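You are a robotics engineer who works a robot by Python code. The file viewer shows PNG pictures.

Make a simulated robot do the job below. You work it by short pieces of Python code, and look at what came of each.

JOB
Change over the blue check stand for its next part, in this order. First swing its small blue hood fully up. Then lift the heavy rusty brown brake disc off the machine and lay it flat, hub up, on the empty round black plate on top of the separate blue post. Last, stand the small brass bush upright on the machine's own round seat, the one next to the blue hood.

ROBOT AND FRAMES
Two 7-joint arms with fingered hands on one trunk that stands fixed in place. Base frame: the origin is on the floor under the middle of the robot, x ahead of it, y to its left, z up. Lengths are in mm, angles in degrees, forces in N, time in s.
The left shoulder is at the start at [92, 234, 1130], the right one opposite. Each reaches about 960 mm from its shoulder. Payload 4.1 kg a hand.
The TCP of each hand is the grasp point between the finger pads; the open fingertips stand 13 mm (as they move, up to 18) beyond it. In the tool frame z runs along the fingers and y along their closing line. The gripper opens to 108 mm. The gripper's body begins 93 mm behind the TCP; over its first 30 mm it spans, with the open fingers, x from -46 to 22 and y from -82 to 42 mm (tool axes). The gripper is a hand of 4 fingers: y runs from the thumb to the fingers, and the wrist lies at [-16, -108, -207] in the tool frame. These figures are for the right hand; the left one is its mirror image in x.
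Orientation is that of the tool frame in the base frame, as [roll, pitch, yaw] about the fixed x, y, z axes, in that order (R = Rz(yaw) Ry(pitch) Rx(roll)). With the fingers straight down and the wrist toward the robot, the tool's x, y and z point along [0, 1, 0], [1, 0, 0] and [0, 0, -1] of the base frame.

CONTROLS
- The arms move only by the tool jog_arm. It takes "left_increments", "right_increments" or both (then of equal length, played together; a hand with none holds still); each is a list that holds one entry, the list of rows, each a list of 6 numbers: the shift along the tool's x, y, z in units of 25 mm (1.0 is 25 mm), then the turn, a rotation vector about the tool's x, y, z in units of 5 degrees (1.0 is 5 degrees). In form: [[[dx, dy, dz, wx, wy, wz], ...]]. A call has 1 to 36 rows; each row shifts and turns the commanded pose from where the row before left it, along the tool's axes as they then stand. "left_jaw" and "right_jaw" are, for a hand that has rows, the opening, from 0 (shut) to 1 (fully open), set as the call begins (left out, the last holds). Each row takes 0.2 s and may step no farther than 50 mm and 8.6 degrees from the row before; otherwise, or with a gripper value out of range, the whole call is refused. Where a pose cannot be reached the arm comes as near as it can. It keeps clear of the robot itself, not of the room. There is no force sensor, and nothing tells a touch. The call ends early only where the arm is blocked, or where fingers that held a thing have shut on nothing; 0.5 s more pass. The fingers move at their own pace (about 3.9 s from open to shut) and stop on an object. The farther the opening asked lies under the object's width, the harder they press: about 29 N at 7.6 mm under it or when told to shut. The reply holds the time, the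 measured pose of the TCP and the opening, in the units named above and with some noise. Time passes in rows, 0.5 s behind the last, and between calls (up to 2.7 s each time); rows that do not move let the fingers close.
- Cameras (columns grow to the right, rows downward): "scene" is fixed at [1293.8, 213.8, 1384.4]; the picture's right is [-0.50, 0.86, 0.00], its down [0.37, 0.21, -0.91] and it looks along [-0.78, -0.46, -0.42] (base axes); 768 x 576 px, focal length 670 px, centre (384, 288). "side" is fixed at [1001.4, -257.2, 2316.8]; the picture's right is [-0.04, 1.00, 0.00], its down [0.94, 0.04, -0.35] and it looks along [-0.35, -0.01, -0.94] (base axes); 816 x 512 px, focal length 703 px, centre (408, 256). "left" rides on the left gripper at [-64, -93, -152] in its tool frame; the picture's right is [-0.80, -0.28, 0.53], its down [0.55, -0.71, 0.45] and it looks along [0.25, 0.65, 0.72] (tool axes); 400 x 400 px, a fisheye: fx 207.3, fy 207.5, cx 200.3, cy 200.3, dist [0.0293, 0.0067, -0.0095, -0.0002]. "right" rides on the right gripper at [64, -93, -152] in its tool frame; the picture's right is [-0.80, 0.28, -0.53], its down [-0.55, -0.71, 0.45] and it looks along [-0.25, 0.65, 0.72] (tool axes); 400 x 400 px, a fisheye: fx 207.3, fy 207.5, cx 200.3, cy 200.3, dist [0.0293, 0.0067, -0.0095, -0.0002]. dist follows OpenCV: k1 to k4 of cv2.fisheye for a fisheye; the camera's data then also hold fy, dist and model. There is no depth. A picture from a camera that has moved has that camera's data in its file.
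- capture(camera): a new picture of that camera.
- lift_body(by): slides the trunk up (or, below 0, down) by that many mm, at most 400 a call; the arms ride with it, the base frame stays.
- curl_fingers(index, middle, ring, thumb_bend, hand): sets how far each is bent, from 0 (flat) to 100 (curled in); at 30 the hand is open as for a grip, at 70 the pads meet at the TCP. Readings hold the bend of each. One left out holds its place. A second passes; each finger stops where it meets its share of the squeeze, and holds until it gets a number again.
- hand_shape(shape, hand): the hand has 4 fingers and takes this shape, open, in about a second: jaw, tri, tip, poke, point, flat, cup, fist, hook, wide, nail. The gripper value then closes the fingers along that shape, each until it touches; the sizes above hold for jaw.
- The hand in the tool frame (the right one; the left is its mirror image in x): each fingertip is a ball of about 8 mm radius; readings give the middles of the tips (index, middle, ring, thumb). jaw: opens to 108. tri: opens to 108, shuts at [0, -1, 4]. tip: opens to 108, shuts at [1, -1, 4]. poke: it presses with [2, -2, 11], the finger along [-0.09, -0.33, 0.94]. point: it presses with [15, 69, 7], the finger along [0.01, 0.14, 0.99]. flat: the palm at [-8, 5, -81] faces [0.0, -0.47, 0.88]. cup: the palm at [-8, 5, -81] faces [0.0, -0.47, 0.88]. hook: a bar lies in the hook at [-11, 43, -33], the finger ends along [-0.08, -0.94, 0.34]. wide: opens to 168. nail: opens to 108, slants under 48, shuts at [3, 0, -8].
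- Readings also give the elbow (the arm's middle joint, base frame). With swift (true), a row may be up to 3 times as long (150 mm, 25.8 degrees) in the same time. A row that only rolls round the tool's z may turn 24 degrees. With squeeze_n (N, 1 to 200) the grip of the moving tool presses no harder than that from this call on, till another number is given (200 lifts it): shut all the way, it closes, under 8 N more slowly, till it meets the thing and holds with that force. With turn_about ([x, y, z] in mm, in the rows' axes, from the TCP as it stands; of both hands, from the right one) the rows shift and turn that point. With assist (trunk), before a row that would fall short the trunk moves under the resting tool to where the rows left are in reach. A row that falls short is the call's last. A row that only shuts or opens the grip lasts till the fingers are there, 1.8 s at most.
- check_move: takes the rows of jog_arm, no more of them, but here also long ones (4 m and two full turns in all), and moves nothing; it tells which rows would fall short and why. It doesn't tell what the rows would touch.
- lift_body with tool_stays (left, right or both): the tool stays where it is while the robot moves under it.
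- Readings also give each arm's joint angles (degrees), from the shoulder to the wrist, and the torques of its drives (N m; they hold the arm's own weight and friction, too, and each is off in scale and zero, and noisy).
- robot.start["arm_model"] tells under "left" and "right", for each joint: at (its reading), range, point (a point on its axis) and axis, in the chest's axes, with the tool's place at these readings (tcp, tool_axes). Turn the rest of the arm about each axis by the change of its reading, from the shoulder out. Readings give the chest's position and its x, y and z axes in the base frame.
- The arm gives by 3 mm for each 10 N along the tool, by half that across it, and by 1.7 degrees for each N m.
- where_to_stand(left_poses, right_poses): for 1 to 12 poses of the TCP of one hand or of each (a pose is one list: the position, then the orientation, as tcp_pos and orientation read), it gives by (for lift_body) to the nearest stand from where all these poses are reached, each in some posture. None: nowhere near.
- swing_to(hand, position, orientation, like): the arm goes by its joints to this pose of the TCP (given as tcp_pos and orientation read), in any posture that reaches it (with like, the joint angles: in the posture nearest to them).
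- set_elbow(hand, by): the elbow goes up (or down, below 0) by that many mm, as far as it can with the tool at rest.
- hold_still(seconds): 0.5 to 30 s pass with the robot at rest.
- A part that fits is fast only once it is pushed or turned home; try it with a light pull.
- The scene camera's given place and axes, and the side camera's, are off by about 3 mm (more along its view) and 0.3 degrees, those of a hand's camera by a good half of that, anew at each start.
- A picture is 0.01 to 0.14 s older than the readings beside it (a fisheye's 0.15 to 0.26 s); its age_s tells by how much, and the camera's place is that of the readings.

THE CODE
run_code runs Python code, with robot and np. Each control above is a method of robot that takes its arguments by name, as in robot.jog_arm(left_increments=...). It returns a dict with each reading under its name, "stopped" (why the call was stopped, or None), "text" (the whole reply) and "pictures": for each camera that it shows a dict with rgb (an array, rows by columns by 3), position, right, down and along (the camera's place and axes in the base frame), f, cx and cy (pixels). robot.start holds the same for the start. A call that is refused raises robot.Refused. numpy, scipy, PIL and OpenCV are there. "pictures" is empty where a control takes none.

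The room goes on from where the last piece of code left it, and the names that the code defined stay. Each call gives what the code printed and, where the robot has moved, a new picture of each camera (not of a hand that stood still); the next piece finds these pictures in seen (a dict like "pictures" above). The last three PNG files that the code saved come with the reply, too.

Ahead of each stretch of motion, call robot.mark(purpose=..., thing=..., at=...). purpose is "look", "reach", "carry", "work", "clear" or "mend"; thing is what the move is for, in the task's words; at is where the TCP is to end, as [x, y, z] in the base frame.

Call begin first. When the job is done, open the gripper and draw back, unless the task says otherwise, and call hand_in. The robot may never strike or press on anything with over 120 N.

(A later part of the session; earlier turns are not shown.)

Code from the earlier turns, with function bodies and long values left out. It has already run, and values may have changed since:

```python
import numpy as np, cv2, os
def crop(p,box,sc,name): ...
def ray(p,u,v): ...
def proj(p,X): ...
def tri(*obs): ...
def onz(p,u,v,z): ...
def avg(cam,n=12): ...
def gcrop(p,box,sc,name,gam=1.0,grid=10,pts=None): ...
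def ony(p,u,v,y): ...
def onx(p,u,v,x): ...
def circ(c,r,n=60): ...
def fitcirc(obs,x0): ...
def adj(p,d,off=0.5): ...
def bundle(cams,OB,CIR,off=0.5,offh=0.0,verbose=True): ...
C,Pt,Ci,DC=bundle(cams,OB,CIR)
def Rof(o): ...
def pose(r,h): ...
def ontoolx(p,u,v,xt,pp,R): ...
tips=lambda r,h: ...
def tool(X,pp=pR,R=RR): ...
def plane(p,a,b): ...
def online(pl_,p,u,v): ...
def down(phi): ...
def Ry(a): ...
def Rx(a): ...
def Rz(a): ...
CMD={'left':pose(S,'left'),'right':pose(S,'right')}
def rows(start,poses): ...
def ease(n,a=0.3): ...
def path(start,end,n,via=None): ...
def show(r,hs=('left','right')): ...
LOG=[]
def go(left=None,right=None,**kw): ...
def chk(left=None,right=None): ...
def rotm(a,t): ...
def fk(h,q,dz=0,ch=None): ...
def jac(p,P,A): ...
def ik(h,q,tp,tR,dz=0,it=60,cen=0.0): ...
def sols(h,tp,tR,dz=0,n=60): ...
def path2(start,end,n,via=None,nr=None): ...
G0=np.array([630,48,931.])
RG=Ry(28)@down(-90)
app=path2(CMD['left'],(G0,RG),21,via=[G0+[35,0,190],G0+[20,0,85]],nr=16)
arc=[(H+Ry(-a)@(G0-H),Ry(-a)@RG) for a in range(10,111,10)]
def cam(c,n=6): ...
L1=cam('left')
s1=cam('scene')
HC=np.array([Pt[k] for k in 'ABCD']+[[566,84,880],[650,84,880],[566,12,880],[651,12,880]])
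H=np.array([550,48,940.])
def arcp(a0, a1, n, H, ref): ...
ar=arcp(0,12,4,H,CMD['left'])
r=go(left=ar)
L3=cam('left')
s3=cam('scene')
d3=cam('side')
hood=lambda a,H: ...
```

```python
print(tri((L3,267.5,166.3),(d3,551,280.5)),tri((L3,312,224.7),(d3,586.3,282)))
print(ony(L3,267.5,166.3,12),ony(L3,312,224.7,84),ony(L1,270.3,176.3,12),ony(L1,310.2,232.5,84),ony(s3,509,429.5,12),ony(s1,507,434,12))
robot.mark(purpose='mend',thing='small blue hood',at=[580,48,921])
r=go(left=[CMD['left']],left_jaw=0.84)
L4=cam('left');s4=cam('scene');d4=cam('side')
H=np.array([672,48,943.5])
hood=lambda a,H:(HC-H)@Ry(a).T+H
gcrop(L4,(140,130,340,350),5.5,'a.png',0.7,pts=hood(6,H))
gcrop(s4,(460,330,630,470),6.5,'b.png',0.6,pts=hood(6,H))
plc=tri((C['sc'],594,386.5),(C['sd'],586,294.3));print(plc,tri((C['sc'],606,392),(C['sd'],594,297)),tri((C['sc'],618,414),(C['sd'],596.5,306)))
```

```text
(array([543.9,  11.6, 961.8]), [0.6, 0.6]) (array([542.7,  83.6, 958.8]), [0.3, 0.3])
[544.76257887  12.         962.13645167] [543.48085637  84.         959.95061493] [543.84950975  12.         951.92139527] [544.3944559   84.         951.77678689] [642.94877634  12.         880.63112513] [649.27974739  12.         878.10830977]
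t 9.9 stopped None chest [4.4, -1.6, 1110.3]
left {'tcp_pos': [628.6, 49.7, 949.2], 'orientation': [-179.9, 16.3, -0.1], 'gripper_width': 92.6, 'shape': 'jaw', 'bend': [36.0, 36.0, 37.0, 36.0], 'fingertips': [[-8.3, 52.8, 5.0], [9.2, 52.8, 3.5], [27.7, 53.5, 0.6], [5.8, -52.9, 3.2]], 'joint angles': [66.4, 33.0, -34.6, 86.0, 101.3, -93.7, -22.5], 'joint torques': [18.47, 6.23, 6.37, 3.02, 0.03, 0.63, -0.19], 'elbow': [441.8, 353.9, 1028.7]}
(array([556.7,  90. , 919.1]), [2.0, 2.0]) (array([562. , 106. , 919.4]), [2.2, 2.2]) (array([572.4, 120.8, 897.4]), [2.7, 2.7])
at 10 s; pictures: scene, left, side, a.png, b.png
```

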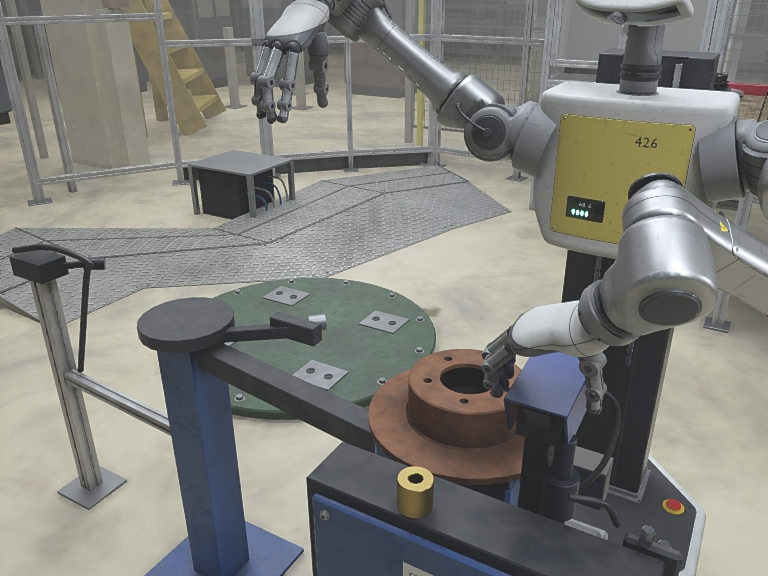

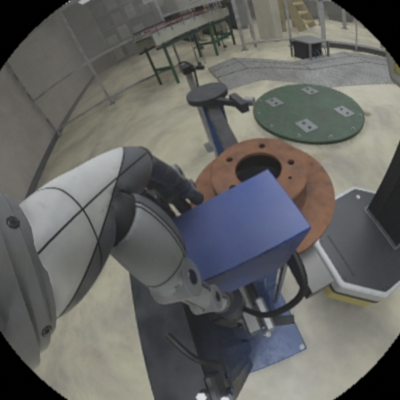

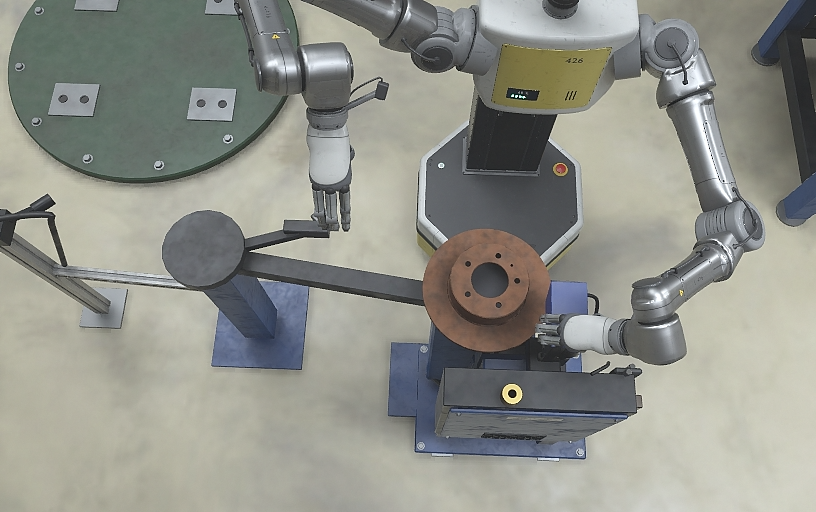

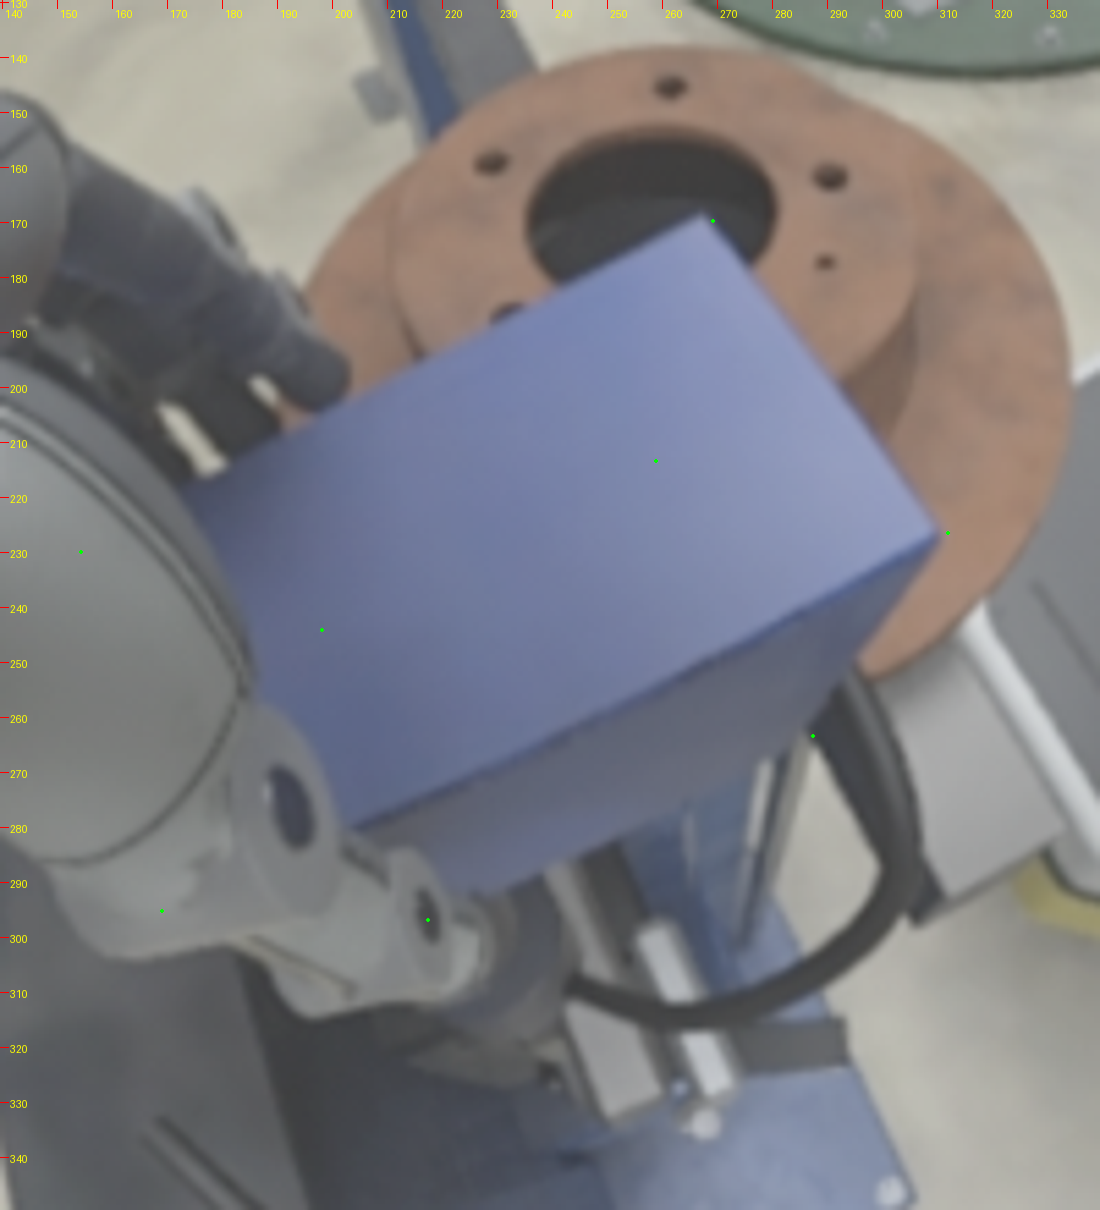

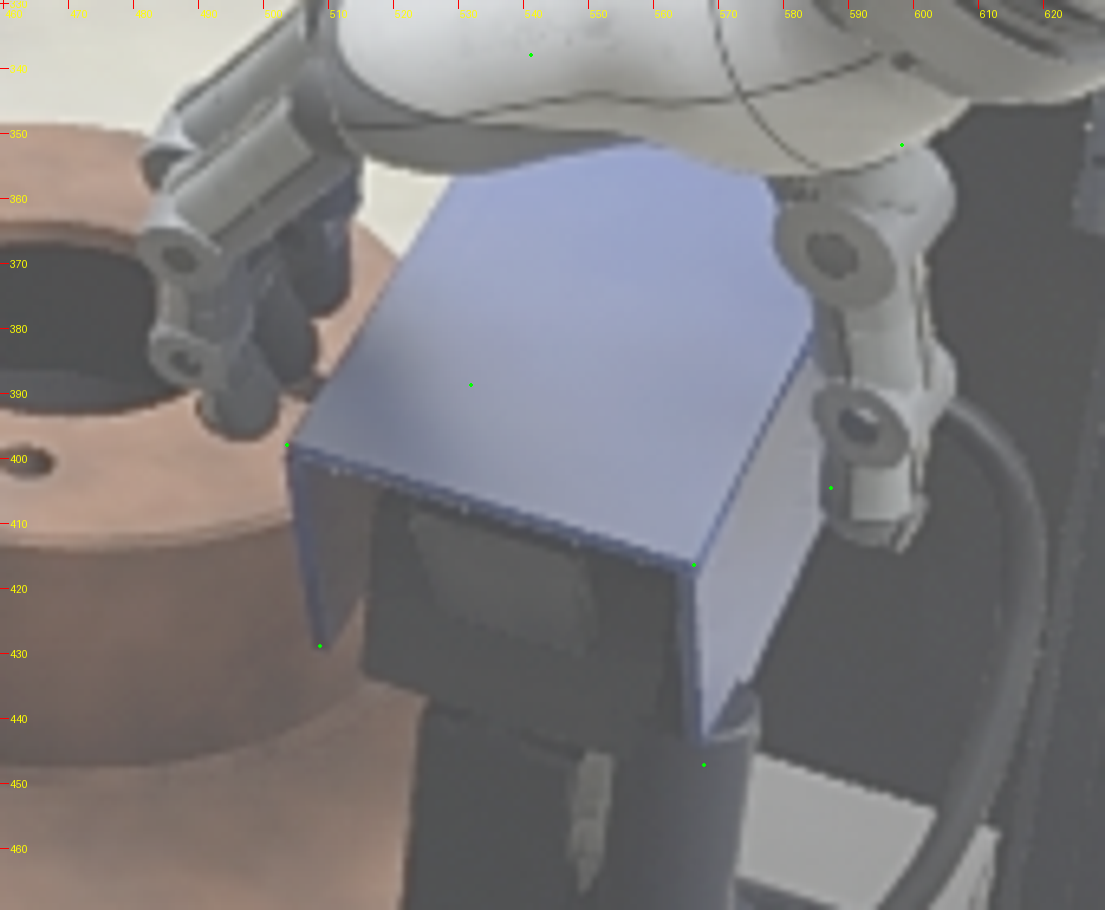

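```python
G1=np.array([580,48,928.]);R1=Ry(-35)@down(-90)
re=path2(CMD['left'],(G1,R1),9,via=[[595,48,945]])
def arcpose(a,k=1.0,a0=5.5): return (H+Ry(a-a0)@(G1-H),Ry(k*(a-a0))@R1)
for k in (1,0.8):
    arc=[arcpose(a,k) for a in range(10,131,10)]
    print(robot.check_move(left_increments=[rows(CMD['left'],re+arc)])['text'])
    q=np.array(r['left_joint angles'])
    for p_,R_ in re[::2]+arc:
        q,e=ik('left',q,p_,R_);print(p_.round(),q.round(),round(e),fk('left',q)[2][3].round())
print(np.abs(np.array(rows(CMD['left'],re))).max(0))
```

```text
left hand would fall short: row 19, 20, 21, 22 (row 19: joint 6 at its end (1 is at the shoulder); short by 16.0 mm and 11.0 degrees; no clear posture reaches the last pose from here; with assist the robot looks for a place from which the rows are in reach)
left fingertips at the last pose, as now bent (base frame): [[704.0, -4.0, 1037.0], [706.0, -4.0, 1020.0], [710.0, -4.0, 1001.0], [707.0, 102.0, 1023.0]]
[628.  48. 948.] [ 66.  33. -35.  87. 100. -93. -23.] 0 [ 442.  357. 1026.]
[613.  48. 945.] [ 62.  37. -35. 102.  91. -86. -21.] 0 [ 425.  389. 1011.]
[596.  48. 940.] [ 57.  41. -37. 118.  77. -79. -18.] 0 [402. 418. 991.]
[584.  48. 932.] [ 51.  42. -41. 129.  59. -75. -17.] 0 [378. 436. 964.]
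[580.  48. 928.] [ 48.  42. -43. 133.  50. -73. -18.] 0 [366. 440. 948.]
[579.  48. 935.] [ 50.  43. -41. 131.  56. -74. -17.] 0 [375. 438. 962.]
[579.  48. 952.] [ 55.  43. -38. 126.  71. -77. -15.] 0 [393. 432. 991.]
[582.  48. 968.] [ 60.  42. -36. 119.  83. -81. -15.] 0 [ 409.  421. 1014.]
[587.  48. 983.] [ 64.  41. -35. 110.  93. -85. -15.] 0 [ 423.  406. 1034.]
[596.  48. 997.] [ 68.  39. -35.  99. 102. -90. -16.] 0 [ 437.  386. 1051.]
[ 606.   48. 1009.] [ 71.  36. -35.  87. 109. -95. -16.] 0 [ 449.  362. 1067.]
[ 618.   48. 1020.] [  75.   32.  -35.   73.  115. -101.  -17.] 0 [ 461.  332. 1083.]
[ 632.   48. 1028.] [  80.   27.  -36.   56.  119. -109.  -19.] 0 [ 471.  293. 1102.]
[ 648.   48. 1034.] [  95.   25.  -76.   30.  153. -109.  -34.] 9 [ 473.  239. 1180.]
[ 664.   48. 1036.] [  92.   25.  -69.   30.  152. -109.  -26.] 36 [ 475.  250. 1163.]
[ 680.   48. 1036.] [  88.   26.  -60.   30.  149. -109.  -17.] 60 [ 475.  261. 1140.]
[ 696.   48. 1034.] [  83.   25.  -48.   30.  146. -109.   -6.] 80 [ 474.  270. 1110.]
[ 711.   48. 1028.] [  78.   25.  -42.   30.  148. -109.    4.] 97 [ 471.  280. 1084.]
left hand would fall short: row 20, 21, 22 (row 20: joint 6 at its end (1 is at the shoulder); short by 15.0 mm and 7.0 degrees; no clear posture reaches the last pose from here; with assist the robot looks for a place from which the rows are in reach)
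left fingertips at the last pose, as now bent (base frame): [[702.0, -4.0, 1034.0], [710.0, -4.0, 1019.0], [722.0, -4.0, 1004.0], [710.0, 102.0, 1022.0]]
[628.  48. 948.] [ 66.  33. -35.  87. 100. -93. -23.] 0 [ 442.  357. 1026.]
[613.  48. 945.] [ 62.  37. -35. 102.  91. -86. -21.] 0 [ 425.  389. 1011.]
[596.  48. 940.] [ 57.  41. -37. 118.  77. -79. -18.] 0 [402. 418. 991.]
[584.  48. 932.] [ 51.  42. -41. 129.  59. -75. -17.] 0 [378. 436. 964.]
[580.  48. 928.] [ 48.  42. -43. 133.  50. -73. -18.] 0 [366. 440. 948.]
[579.  48. 935.] [ 50.  43. -41. 132.  55. -74. -17.] 0 [374. 439. 960.]
[579.  48. 952.] [ 54.  43. -39. 128.  67. -77. -16.] 0 [390. 434. 986.]
[582.  48. 968.] [ 59.  43. -37. 122.  78. -80. -15.] 0 [ 404.  425. 1008.]
[587.  48. 983.] [ 62.  42. -35. 115.  87. -83. -15.] 0 [ 417.  414. 1028.]
[596.  48. 997.] [ 66.  40. -35. 106.  95. -86. -16.] 0 [ 429.  399. 1045.]
[ 606.   48. 1009.] [ 69.  38. -34.  97. 102. -91. -17.] 0 [ 441.  381. 1060.]
[ 618.   48. 1020.] [ 73.  35. -35.  86. 107. -95. -18.] 0 [ 452.  358. 1075.]
[ 632.   48. 1028.] [  77.   32.  -35.   73.  112. -100.  -20.] 0 [ 462.  331. 1091.]
[ 648.   48. 1034.] [  81.   28.  -35.   57.  114. -107.  -23.] 0 [ 471.  294. 1111.]
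[ 664.   48. 1036.] [  90.   20.  -37.   30.  115. -115.  -32.] 0 [ 476.  226. 1152.]
[ 680.   48. 1036.] [  88.   20.  -34.   30.  114. -115.  -27.] 25 [ 476.  232. 1142.]
[ 696.   48. 1034.] [  86.   20.  -29.   30.  113. -115.  -21.] 49 [ 476.  237. 1129.]
[ 711.   48. 1028.] [  83.   19.  -23.   30.  112. -115.  -15.] 71 [ 476.  242. 1112.]
[0.35350354 0.         0.12297281 0.         1.50491803 0.        ]
at 10 s; pictures: scene, side
```

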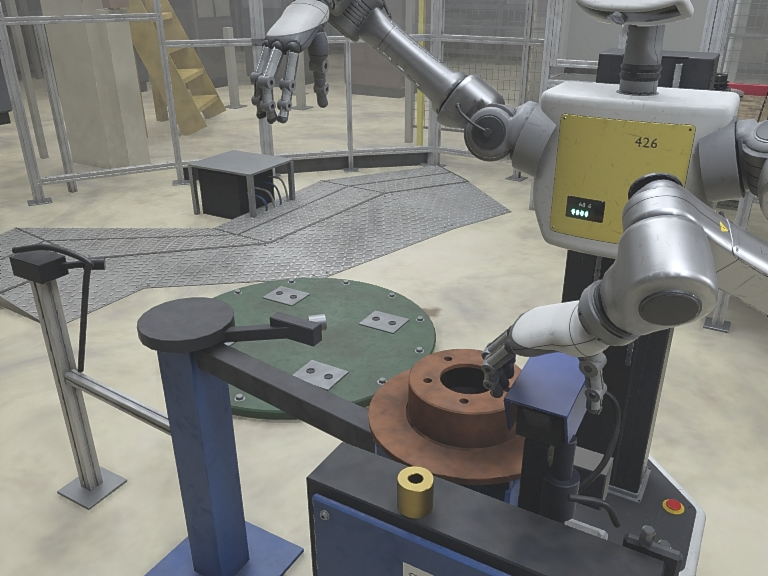

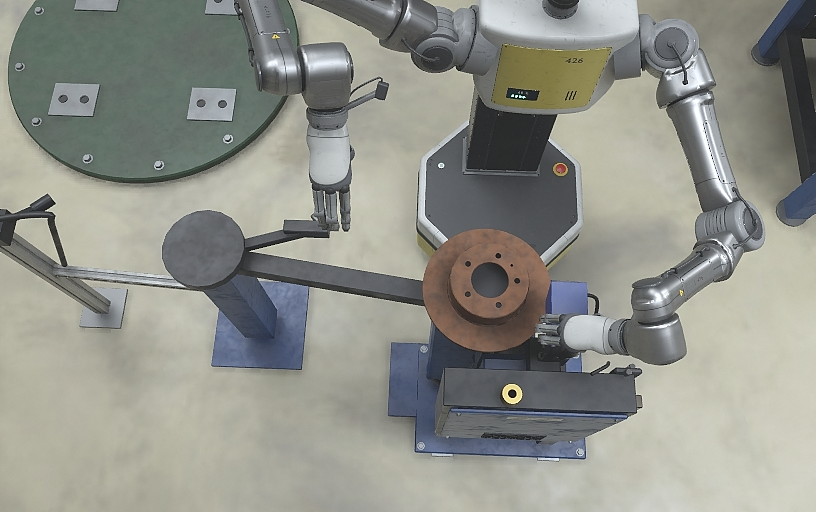

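```python
G1=np.array([578,48,932.]);R1=Ry(-35)@down(-90)
re=path2(CMD['left'],(G1,R1),9,via=[[595,48,945]])
robot.mark(purpose='mend',thing='small blue hood',at=G1.tolist())
r=go(left=re)
r=robot.curl_fingers(index=70,middle=70,thumb_bend=70,hand='left');show(r,['left']);print(r['text'][:300])
print(tips(r,'left').round())
L5=cam('left');s5=cam('scene')
gcrop(L5,(100,100,340,380),4.2,'a.png',0.7,pts=hood(5.5,H))
gcrop(s5,(470,300,640,470),6,'b.png',0.6,pts=hood(5.5,H))
```

```text
t 12.2 stopped None chest [3.5, -1.4, 1111.4]
left {'tcp_pos': [575.9, 49.2, 933.4], 'orientation': [179.9, -35.1, 0.1], 'gripper_width': 92.6, 'shape': 'jaw', 'bend': [36.0, 36.0, 37.0, 36.0], 'fingertips': [[-8.3, 52.8, 5.0], [9.2, 52.8, 3.5], [27.7, 53.5, 0.6], [5.8, -52.9, 3.2]], 'joint angles': [47.4, 42.2, -41.3, 134.2, 49.7, -74.2, -17.6], 'joint torques': [13.95, 5.9, 6.41, 2.32, -0.71, 0.96, -0.11], 'elbow': [366.7, 438.7, 949.1]}
t 13.4 stopped None chest [2.3, 0.3, 1110.5]
left {'tcp_pos': [575.7, 50.9, 932.7], 'orientation': [179.9, -35.1, 0.4], 'gripper_width': 74.7, 'shape': 'fingers', 'bend': [39.0, 41.0, 37.0, 34.0], 'fingertips': [[-18.3, 46.8, 6.3], [8.3, 44.8, 8.8], [27.7, 53.5, 0.6], [4.4, -39.6, 5.9]], 'joint angles': [47.5, 42.2, -41.3, 134.3, 49.6, -74.5, -17.3], 'joint torques': [13.82, 4.89, 6.28, 2.27, -0.63, 1.68, -0.24], 'elbow': [362.6, 440.3, 949.9]}
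time_s: 13.4
left_tcp_pos: [575.7, 50.9, 932.7]
left_orientation: [179.9, -35.1, 0.4]
left_gripper_width: 74.7
left_shape: fingers
left_bend: [39.0, 41.0, 37.0, 34.0]
left_fingertips: [[-18.3, 46.8, 6.3], [8.3, 44.8, 8.8], [27.7, 53.5, 0.6], [4.4, -39.6, 5.9]]
left_joint angles: [47.5, 42.2, -41.3, 
[[565.   4. 917.]
 [588.   6. 930.]
 [599.  -2. 948.]
 [582.  91. 930.]]
at 13 s; pictures: scene, left, side, a.png, b.png
```

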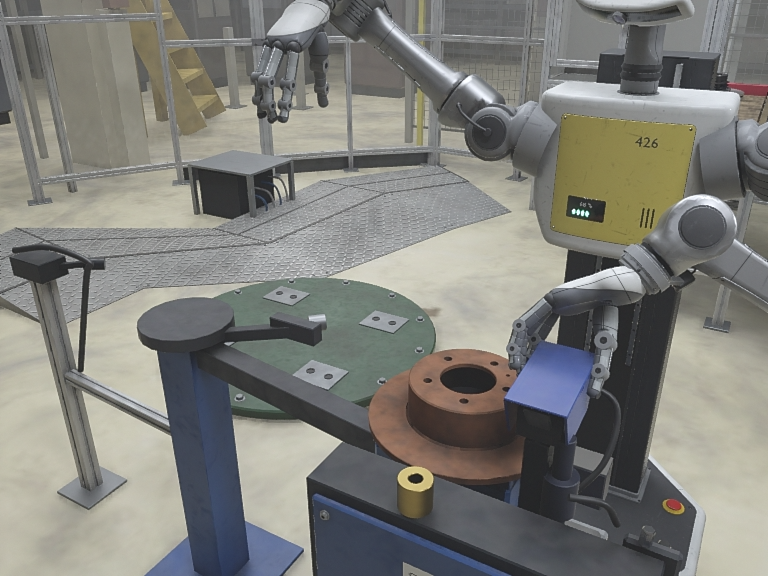

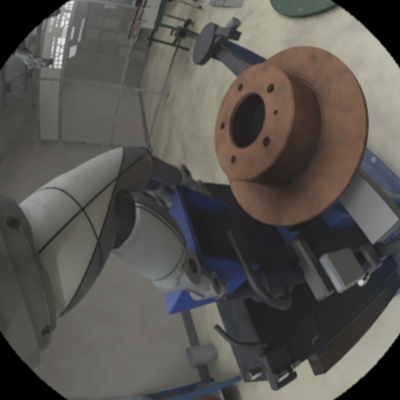

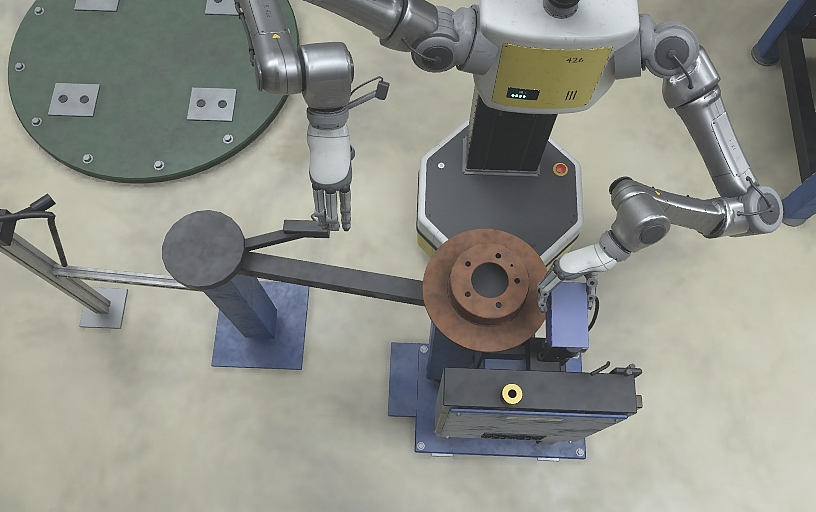

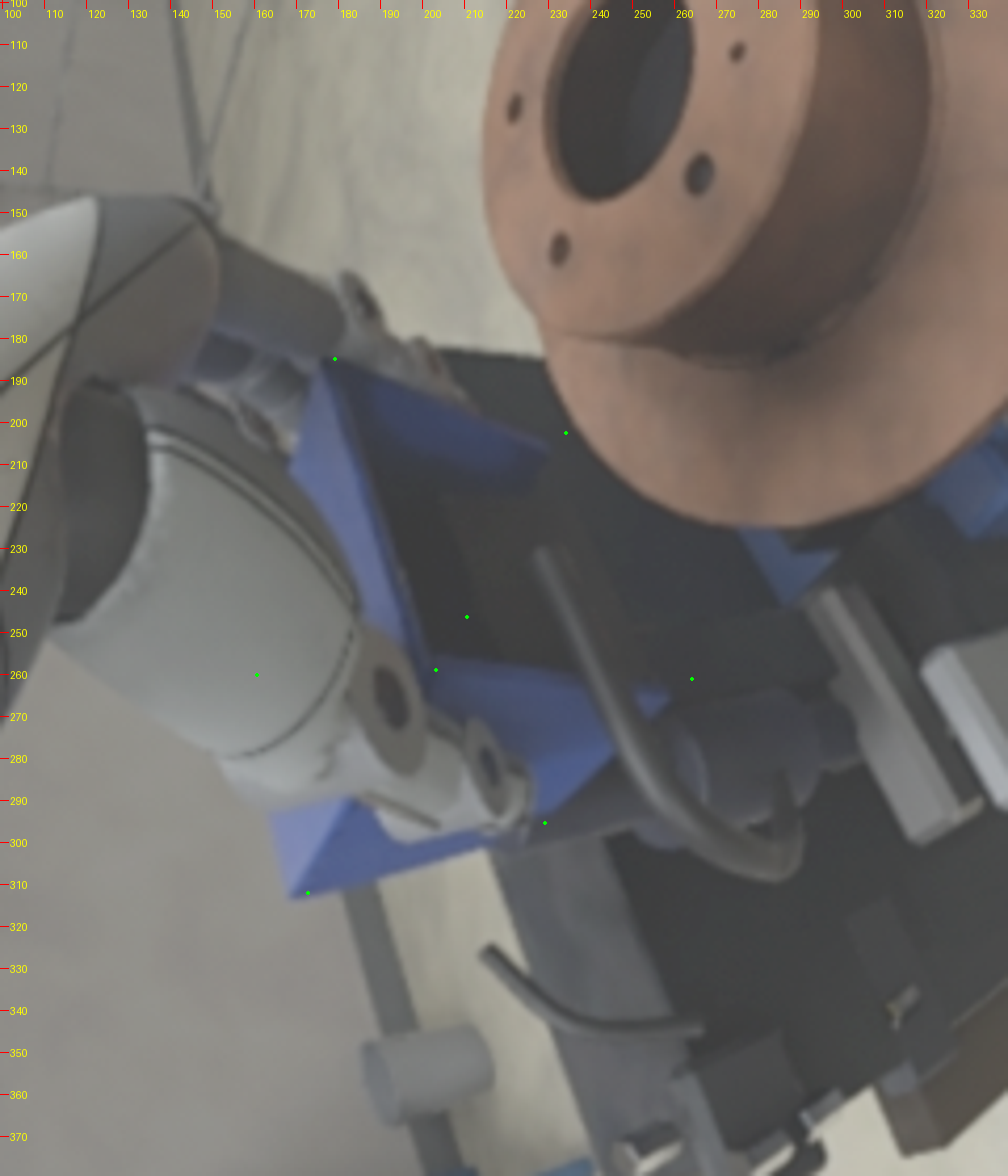

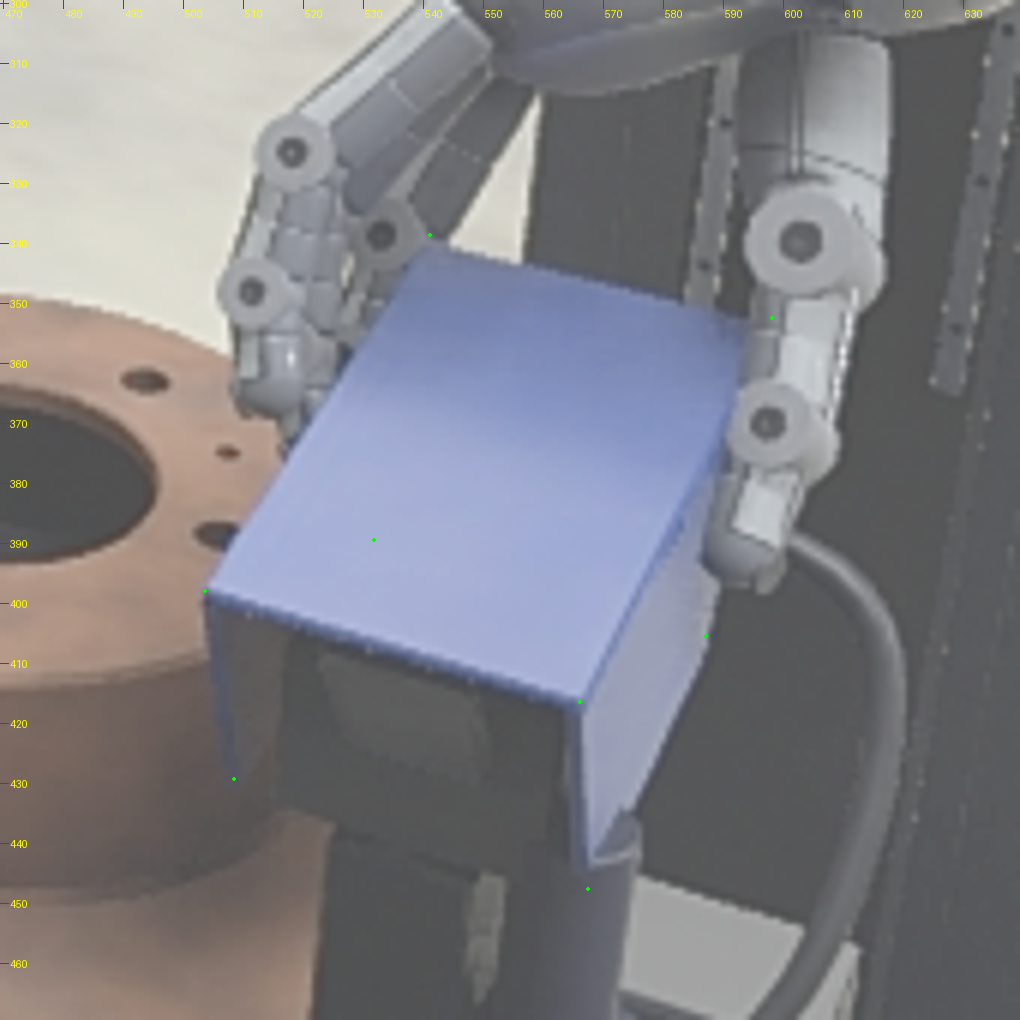

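```python
pv=np.array([2,0,6.]);Pv=G1+R1@pv
def arcpose(a,k=0.7,a0=5.0):
    R=Ry(min(k*(a-a0),63))@R1
    return (H+Ry(a-a0)@(Pv-H)-R@pv,R)
ar=[arcpose(5+45*s) for s in ease(10)]
robot.mark(purpose='work',thing='small blue hood',at=ar[-1][0].round().tolist())
r=go(left=ar);print(CMD['left'][0])
HC[4:,2]=[885,885,885,880]
L6=cam('left');s6=cam('scene');d6=cam('side')
gcrop(L6,(100,100,340,380),4.2,'a.png',0.7,pts=hood(50,H))
gcrop(s6,(470,250,640,470),5,'b.png',0.6,pts=hood(50,H))
```

```text
t 15.9 stopped None chest [2.8, 0.4, 1110.5]
left {'tcp_pos': [593.0, 51.6, 1000.9], 'orientation': [179.8, -3.5, 0.0], 'gripper_width': 74.6, 'shape': 'fingers', 'bend': [39.0, 40.0, 37.0, 34.0], 'fingertips': [[-18.5, 45.8, 5.8], [6.7, 44.9, 9.8], [27.7, 53.5, 0.6], [4.4, -39.6, 5.9]], 'joint angles': [64.5, 40.8, -33.2, 110.9, 91.8, -86.1, -15.3], 'joint torques': [18.18, 4.8, 8.08, 1.06, -0.8, 2.44, -0.24], 'elbow': [425.0, 406.5, 1040.1]}
[ 595.96540019   48.         1001.44687829]
at 16 s; pictures: scene, left, side, a.png, b.png
```

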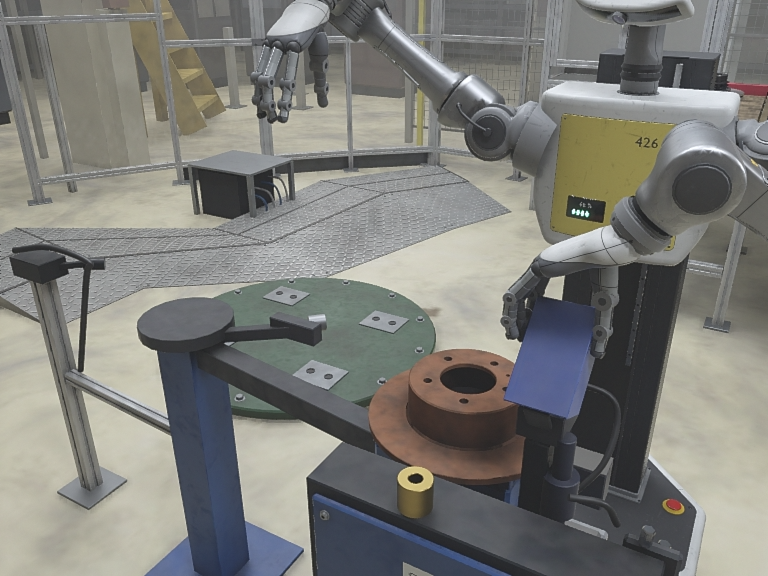

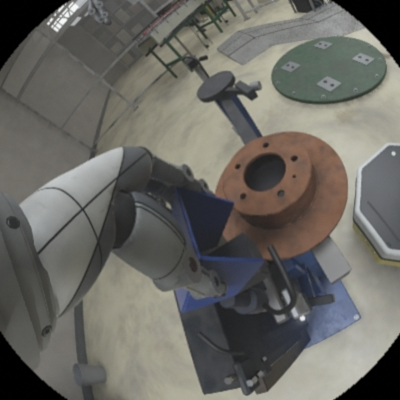

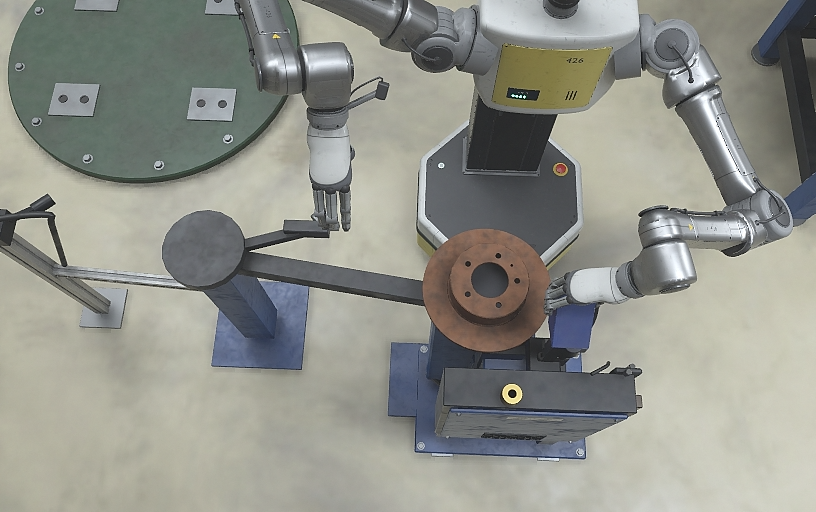

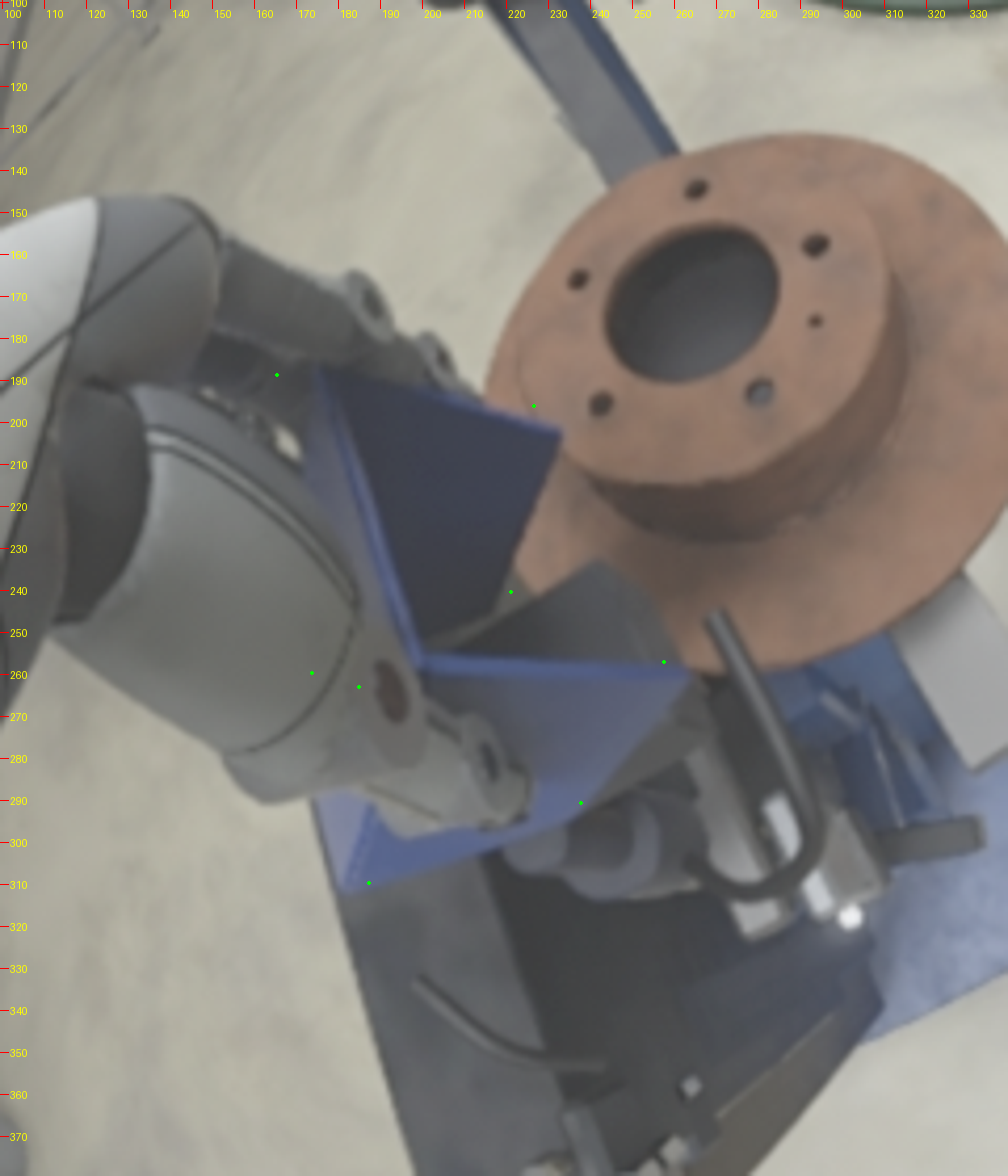

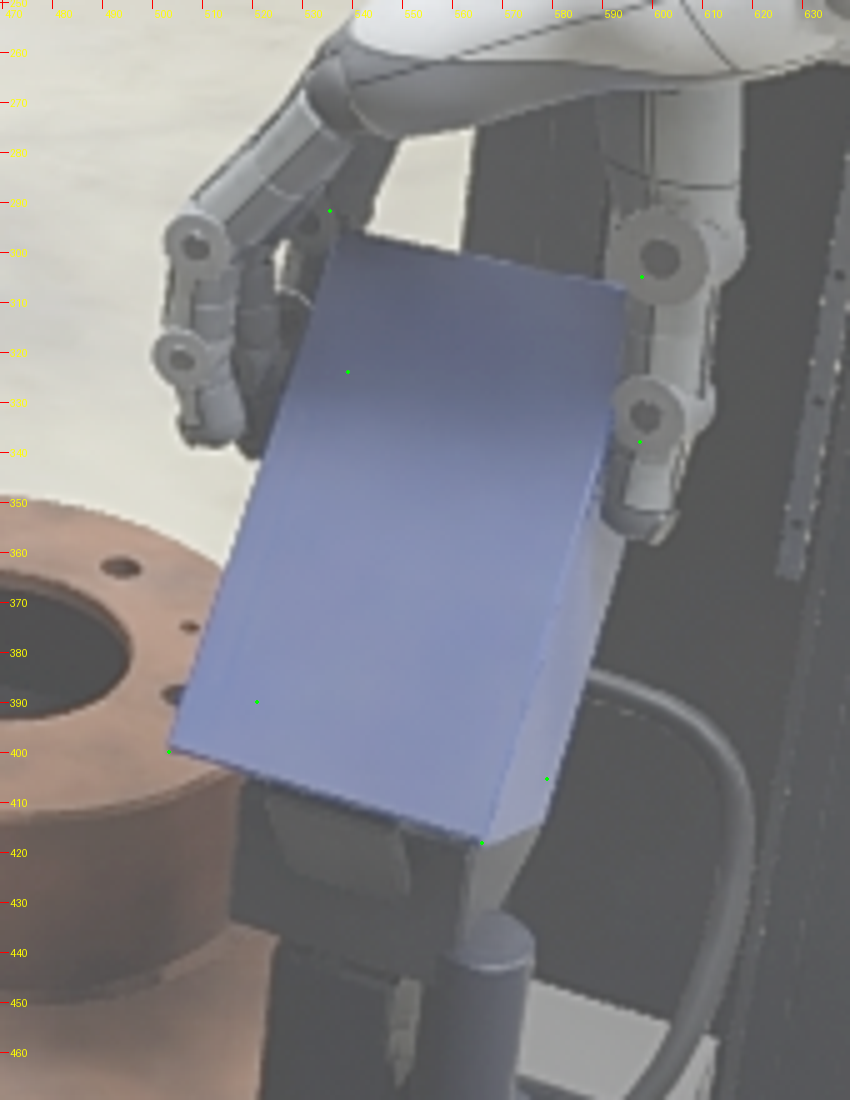

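```python
def hang(p,u,v,y):
    X=ony(p,u,v,y)-H;return round(float(np.degrees(np.arctan2(X[2],-X[0]))-1),1),round(float(np.hypot(X[0],X[2])),1)
print(hang(s6,538,295.3,12))
ar=[arcpose(50+30*s) for s in ease(8)]
ar=[(p+[0,2.5*s,0],R) for (p,R),s in zip(ar,ease(8))]
robot.mark(purpose='work',thing='small blue hood',at=ar[-1][0].round().tolist())
r=go(left=ar);print(CMD['left'][0])
L7=cam('left');s7=cam('scene');d7=cam('side')
gcrop(L7,(100,100,340,380),4.2,'a.png',0.7,pts=hood(75,H))
gcrop(s7,(470,230,640,450),5,'b.png',0.6,pts=hood(75,H))
```

```text
(42.8, 131.2)
t 17.8 stopped None chest [4.8, -2.5, 1110.6]
left {'tcp_pos': [631.8, 51.2, 1030.2], 'orientation': [-179.8, 17.6, -0.2], 'gripper_width': 73.4, 'shape': 'fingers', 'bend': [38.0, 39.0, 37.0, 34.0], 'fingertips': [[-19.0, 46.7, 5.7], [7.1, 47.1, 10.1], [27.7, 53.5, 0.6], [4.0, -38.1, 6.4]], 'joint angles': [74.4, 34.2, -32.9, 81.5, 107.4, -98.3, -19.3], 'joint torques': [20.09, 8.2, 7.89, 1.56, -0.4, 1.31, -0.31], 'elbow': [453.6, 348.3, 1084.0]}
[ 634.13502688   50.5        1031.76248008]
at 18 s; pictures: scene, left, side, a.png, b.png
```

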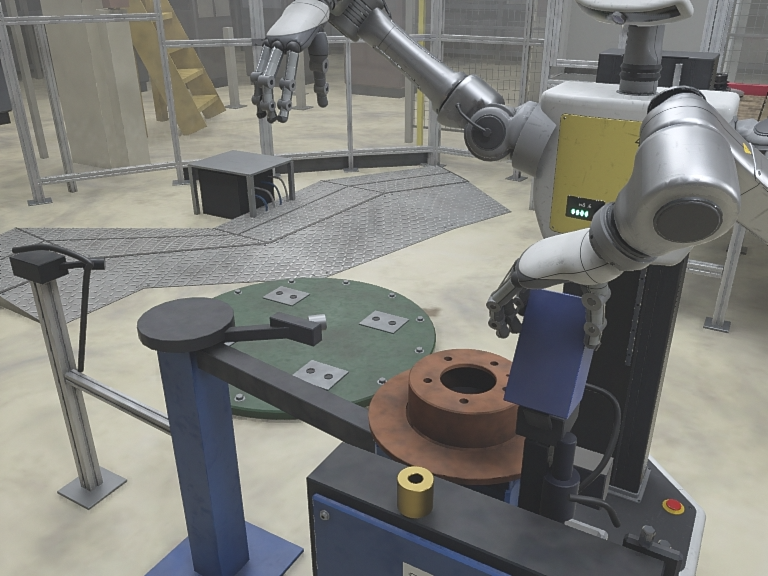

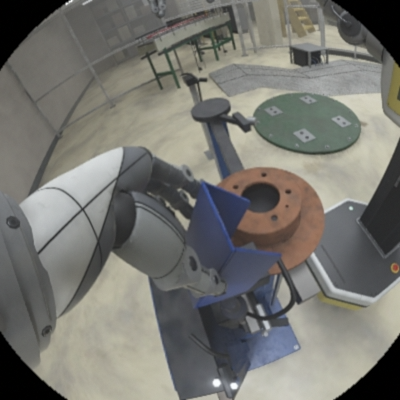

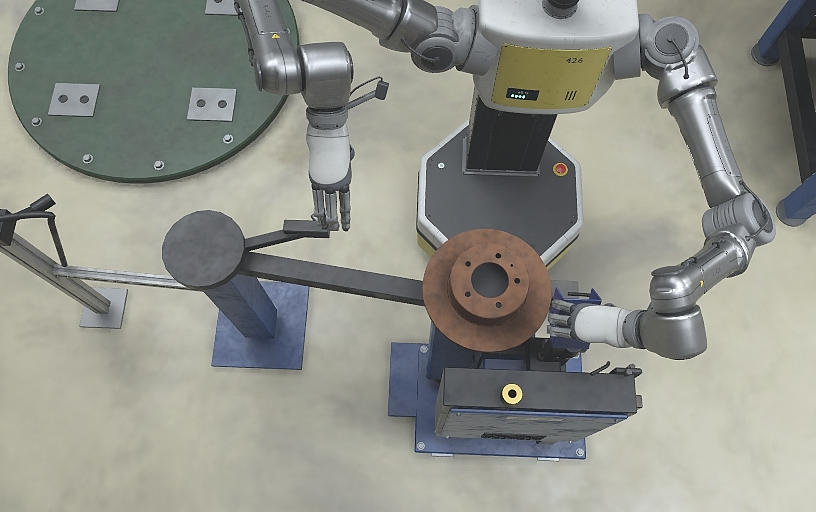

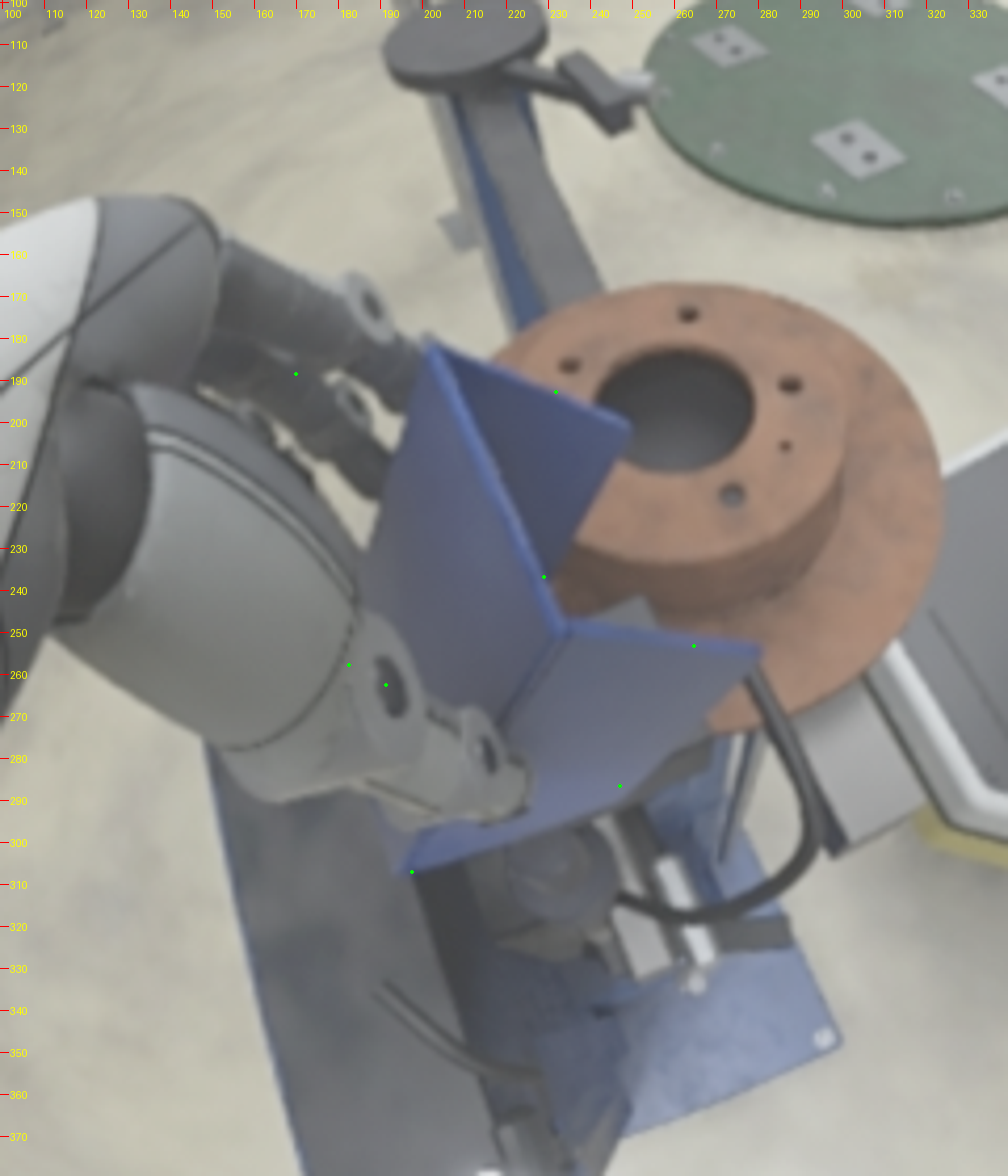

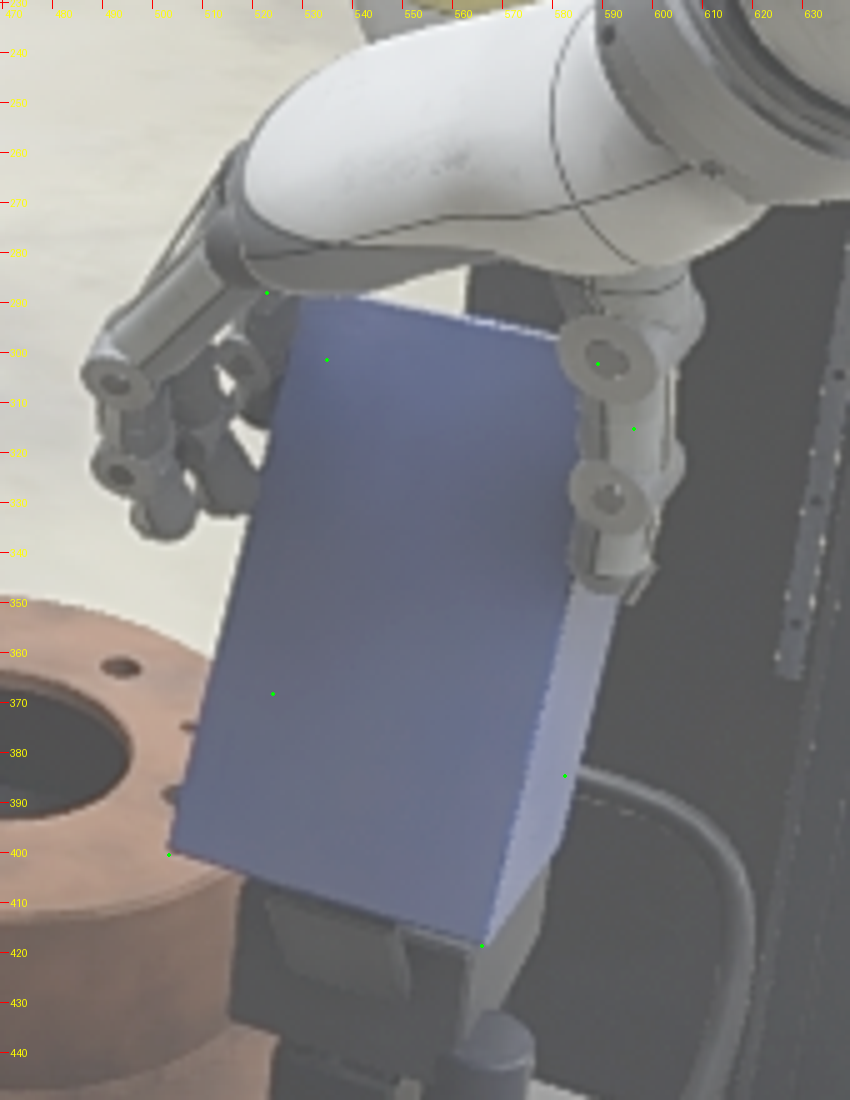

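```python
print(hang(L7,201,181,12),hang(L7,232,250,84),hang(L6,174.5,187,12),hang(L6,198.5,258,84))
def edgeang(p,pts,y=12):
    return [hang(p,u,v,y) for u,v in pts]
print(edgeang(s7,[(530.3,288.5),(519,334),(512,362)]))
print(ony(s7,503.3,399,12),ony(s7,566.6,418,84),ony(s6,503.2,398.7,12),ony(s6,566,417.6,84))
for rr in LOG[-2:]:
    a=42.8 if rr is LOG[-2] else 59.5
    print(((tips(rr,'left')-H)@Ry(a)).round(1))
for rr in LOG:
    print(rr['left_joint angles'],rr['left_joint torques'])
gcrop(s7,(490,270,620,430),7,'b.png',0.6,pts=np.r_[hood(57.3,H),hood(60,H),hood(63,H)])
```

```text
(62.7, 133.6) (62.6, 133.6) (46.4, 130.3) (46.0, 132.4)
[(61.1, 128.9), (62.6, 75.5), (65.7, 42.8)]
[674.93921298  12.         944.25200592] [671.09079355  84.         941.50086753] [675.39157866  12.         944.93199433] [674.42264551  84.         944.14651033]
[[-105.7  -42.2  -28.8]
 [ -85.4  -41.3  -13.4]
 [ -77.5  -49.9    8.2]
 [ -89.6   43.2  -12.6]]
[[-105.4  -43.4   -7.8]
 [ -83.1  -43.9    6.3]
 [ -74.1  -50.4   27.1]
 [ -87.9   41.3    7.5]]
[67.9, 29.4, -35.3, 73.8, 107.0, -99.0, -23.2] [19.46, 5.99, 6.16, 3.14, 0.24, 0.57, -0.17]
[67.9, 29.4, -35.3, 73.8, 106.9, -99.0, -23.2] [19.32, 7.29, 6.12, 2.95, 0.1, -0.2, -0.18]
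[66.0, 33.0, -34.8, 86.3, 101.1, -93.6, -22.4] [21.72, 9.45, 9.85, 3.18, 0.14, 0.55, -0.08]
[66.4, 33.0, -34.6, 86.0, 101.3, -93.7, -22.5] [18.47, 6.23, 6.37, 3.02, 0.03, 0.63, -0.19]
[47.4, 42.2, -41.3, 134.2, 49.7, -74.2, -17.6] [13.95, 5.9, 6.41, 2.32, -0.71, 0.96, -0.11]
[64.5, 40.8, -33.2, 110.9, 91.8, -86.1, -15.3] [18.18, 4.8, 8.08, 1.06, -0.8, 2.44, -0.24]
[74.4, 34.2, -32.9, 81.5, 107.4, -98.3, -19.3] [20.09, 8.2, 7.89, 1.56, -0.4, 1.31, -0.31]
at 18 s; pictures: b.png
```

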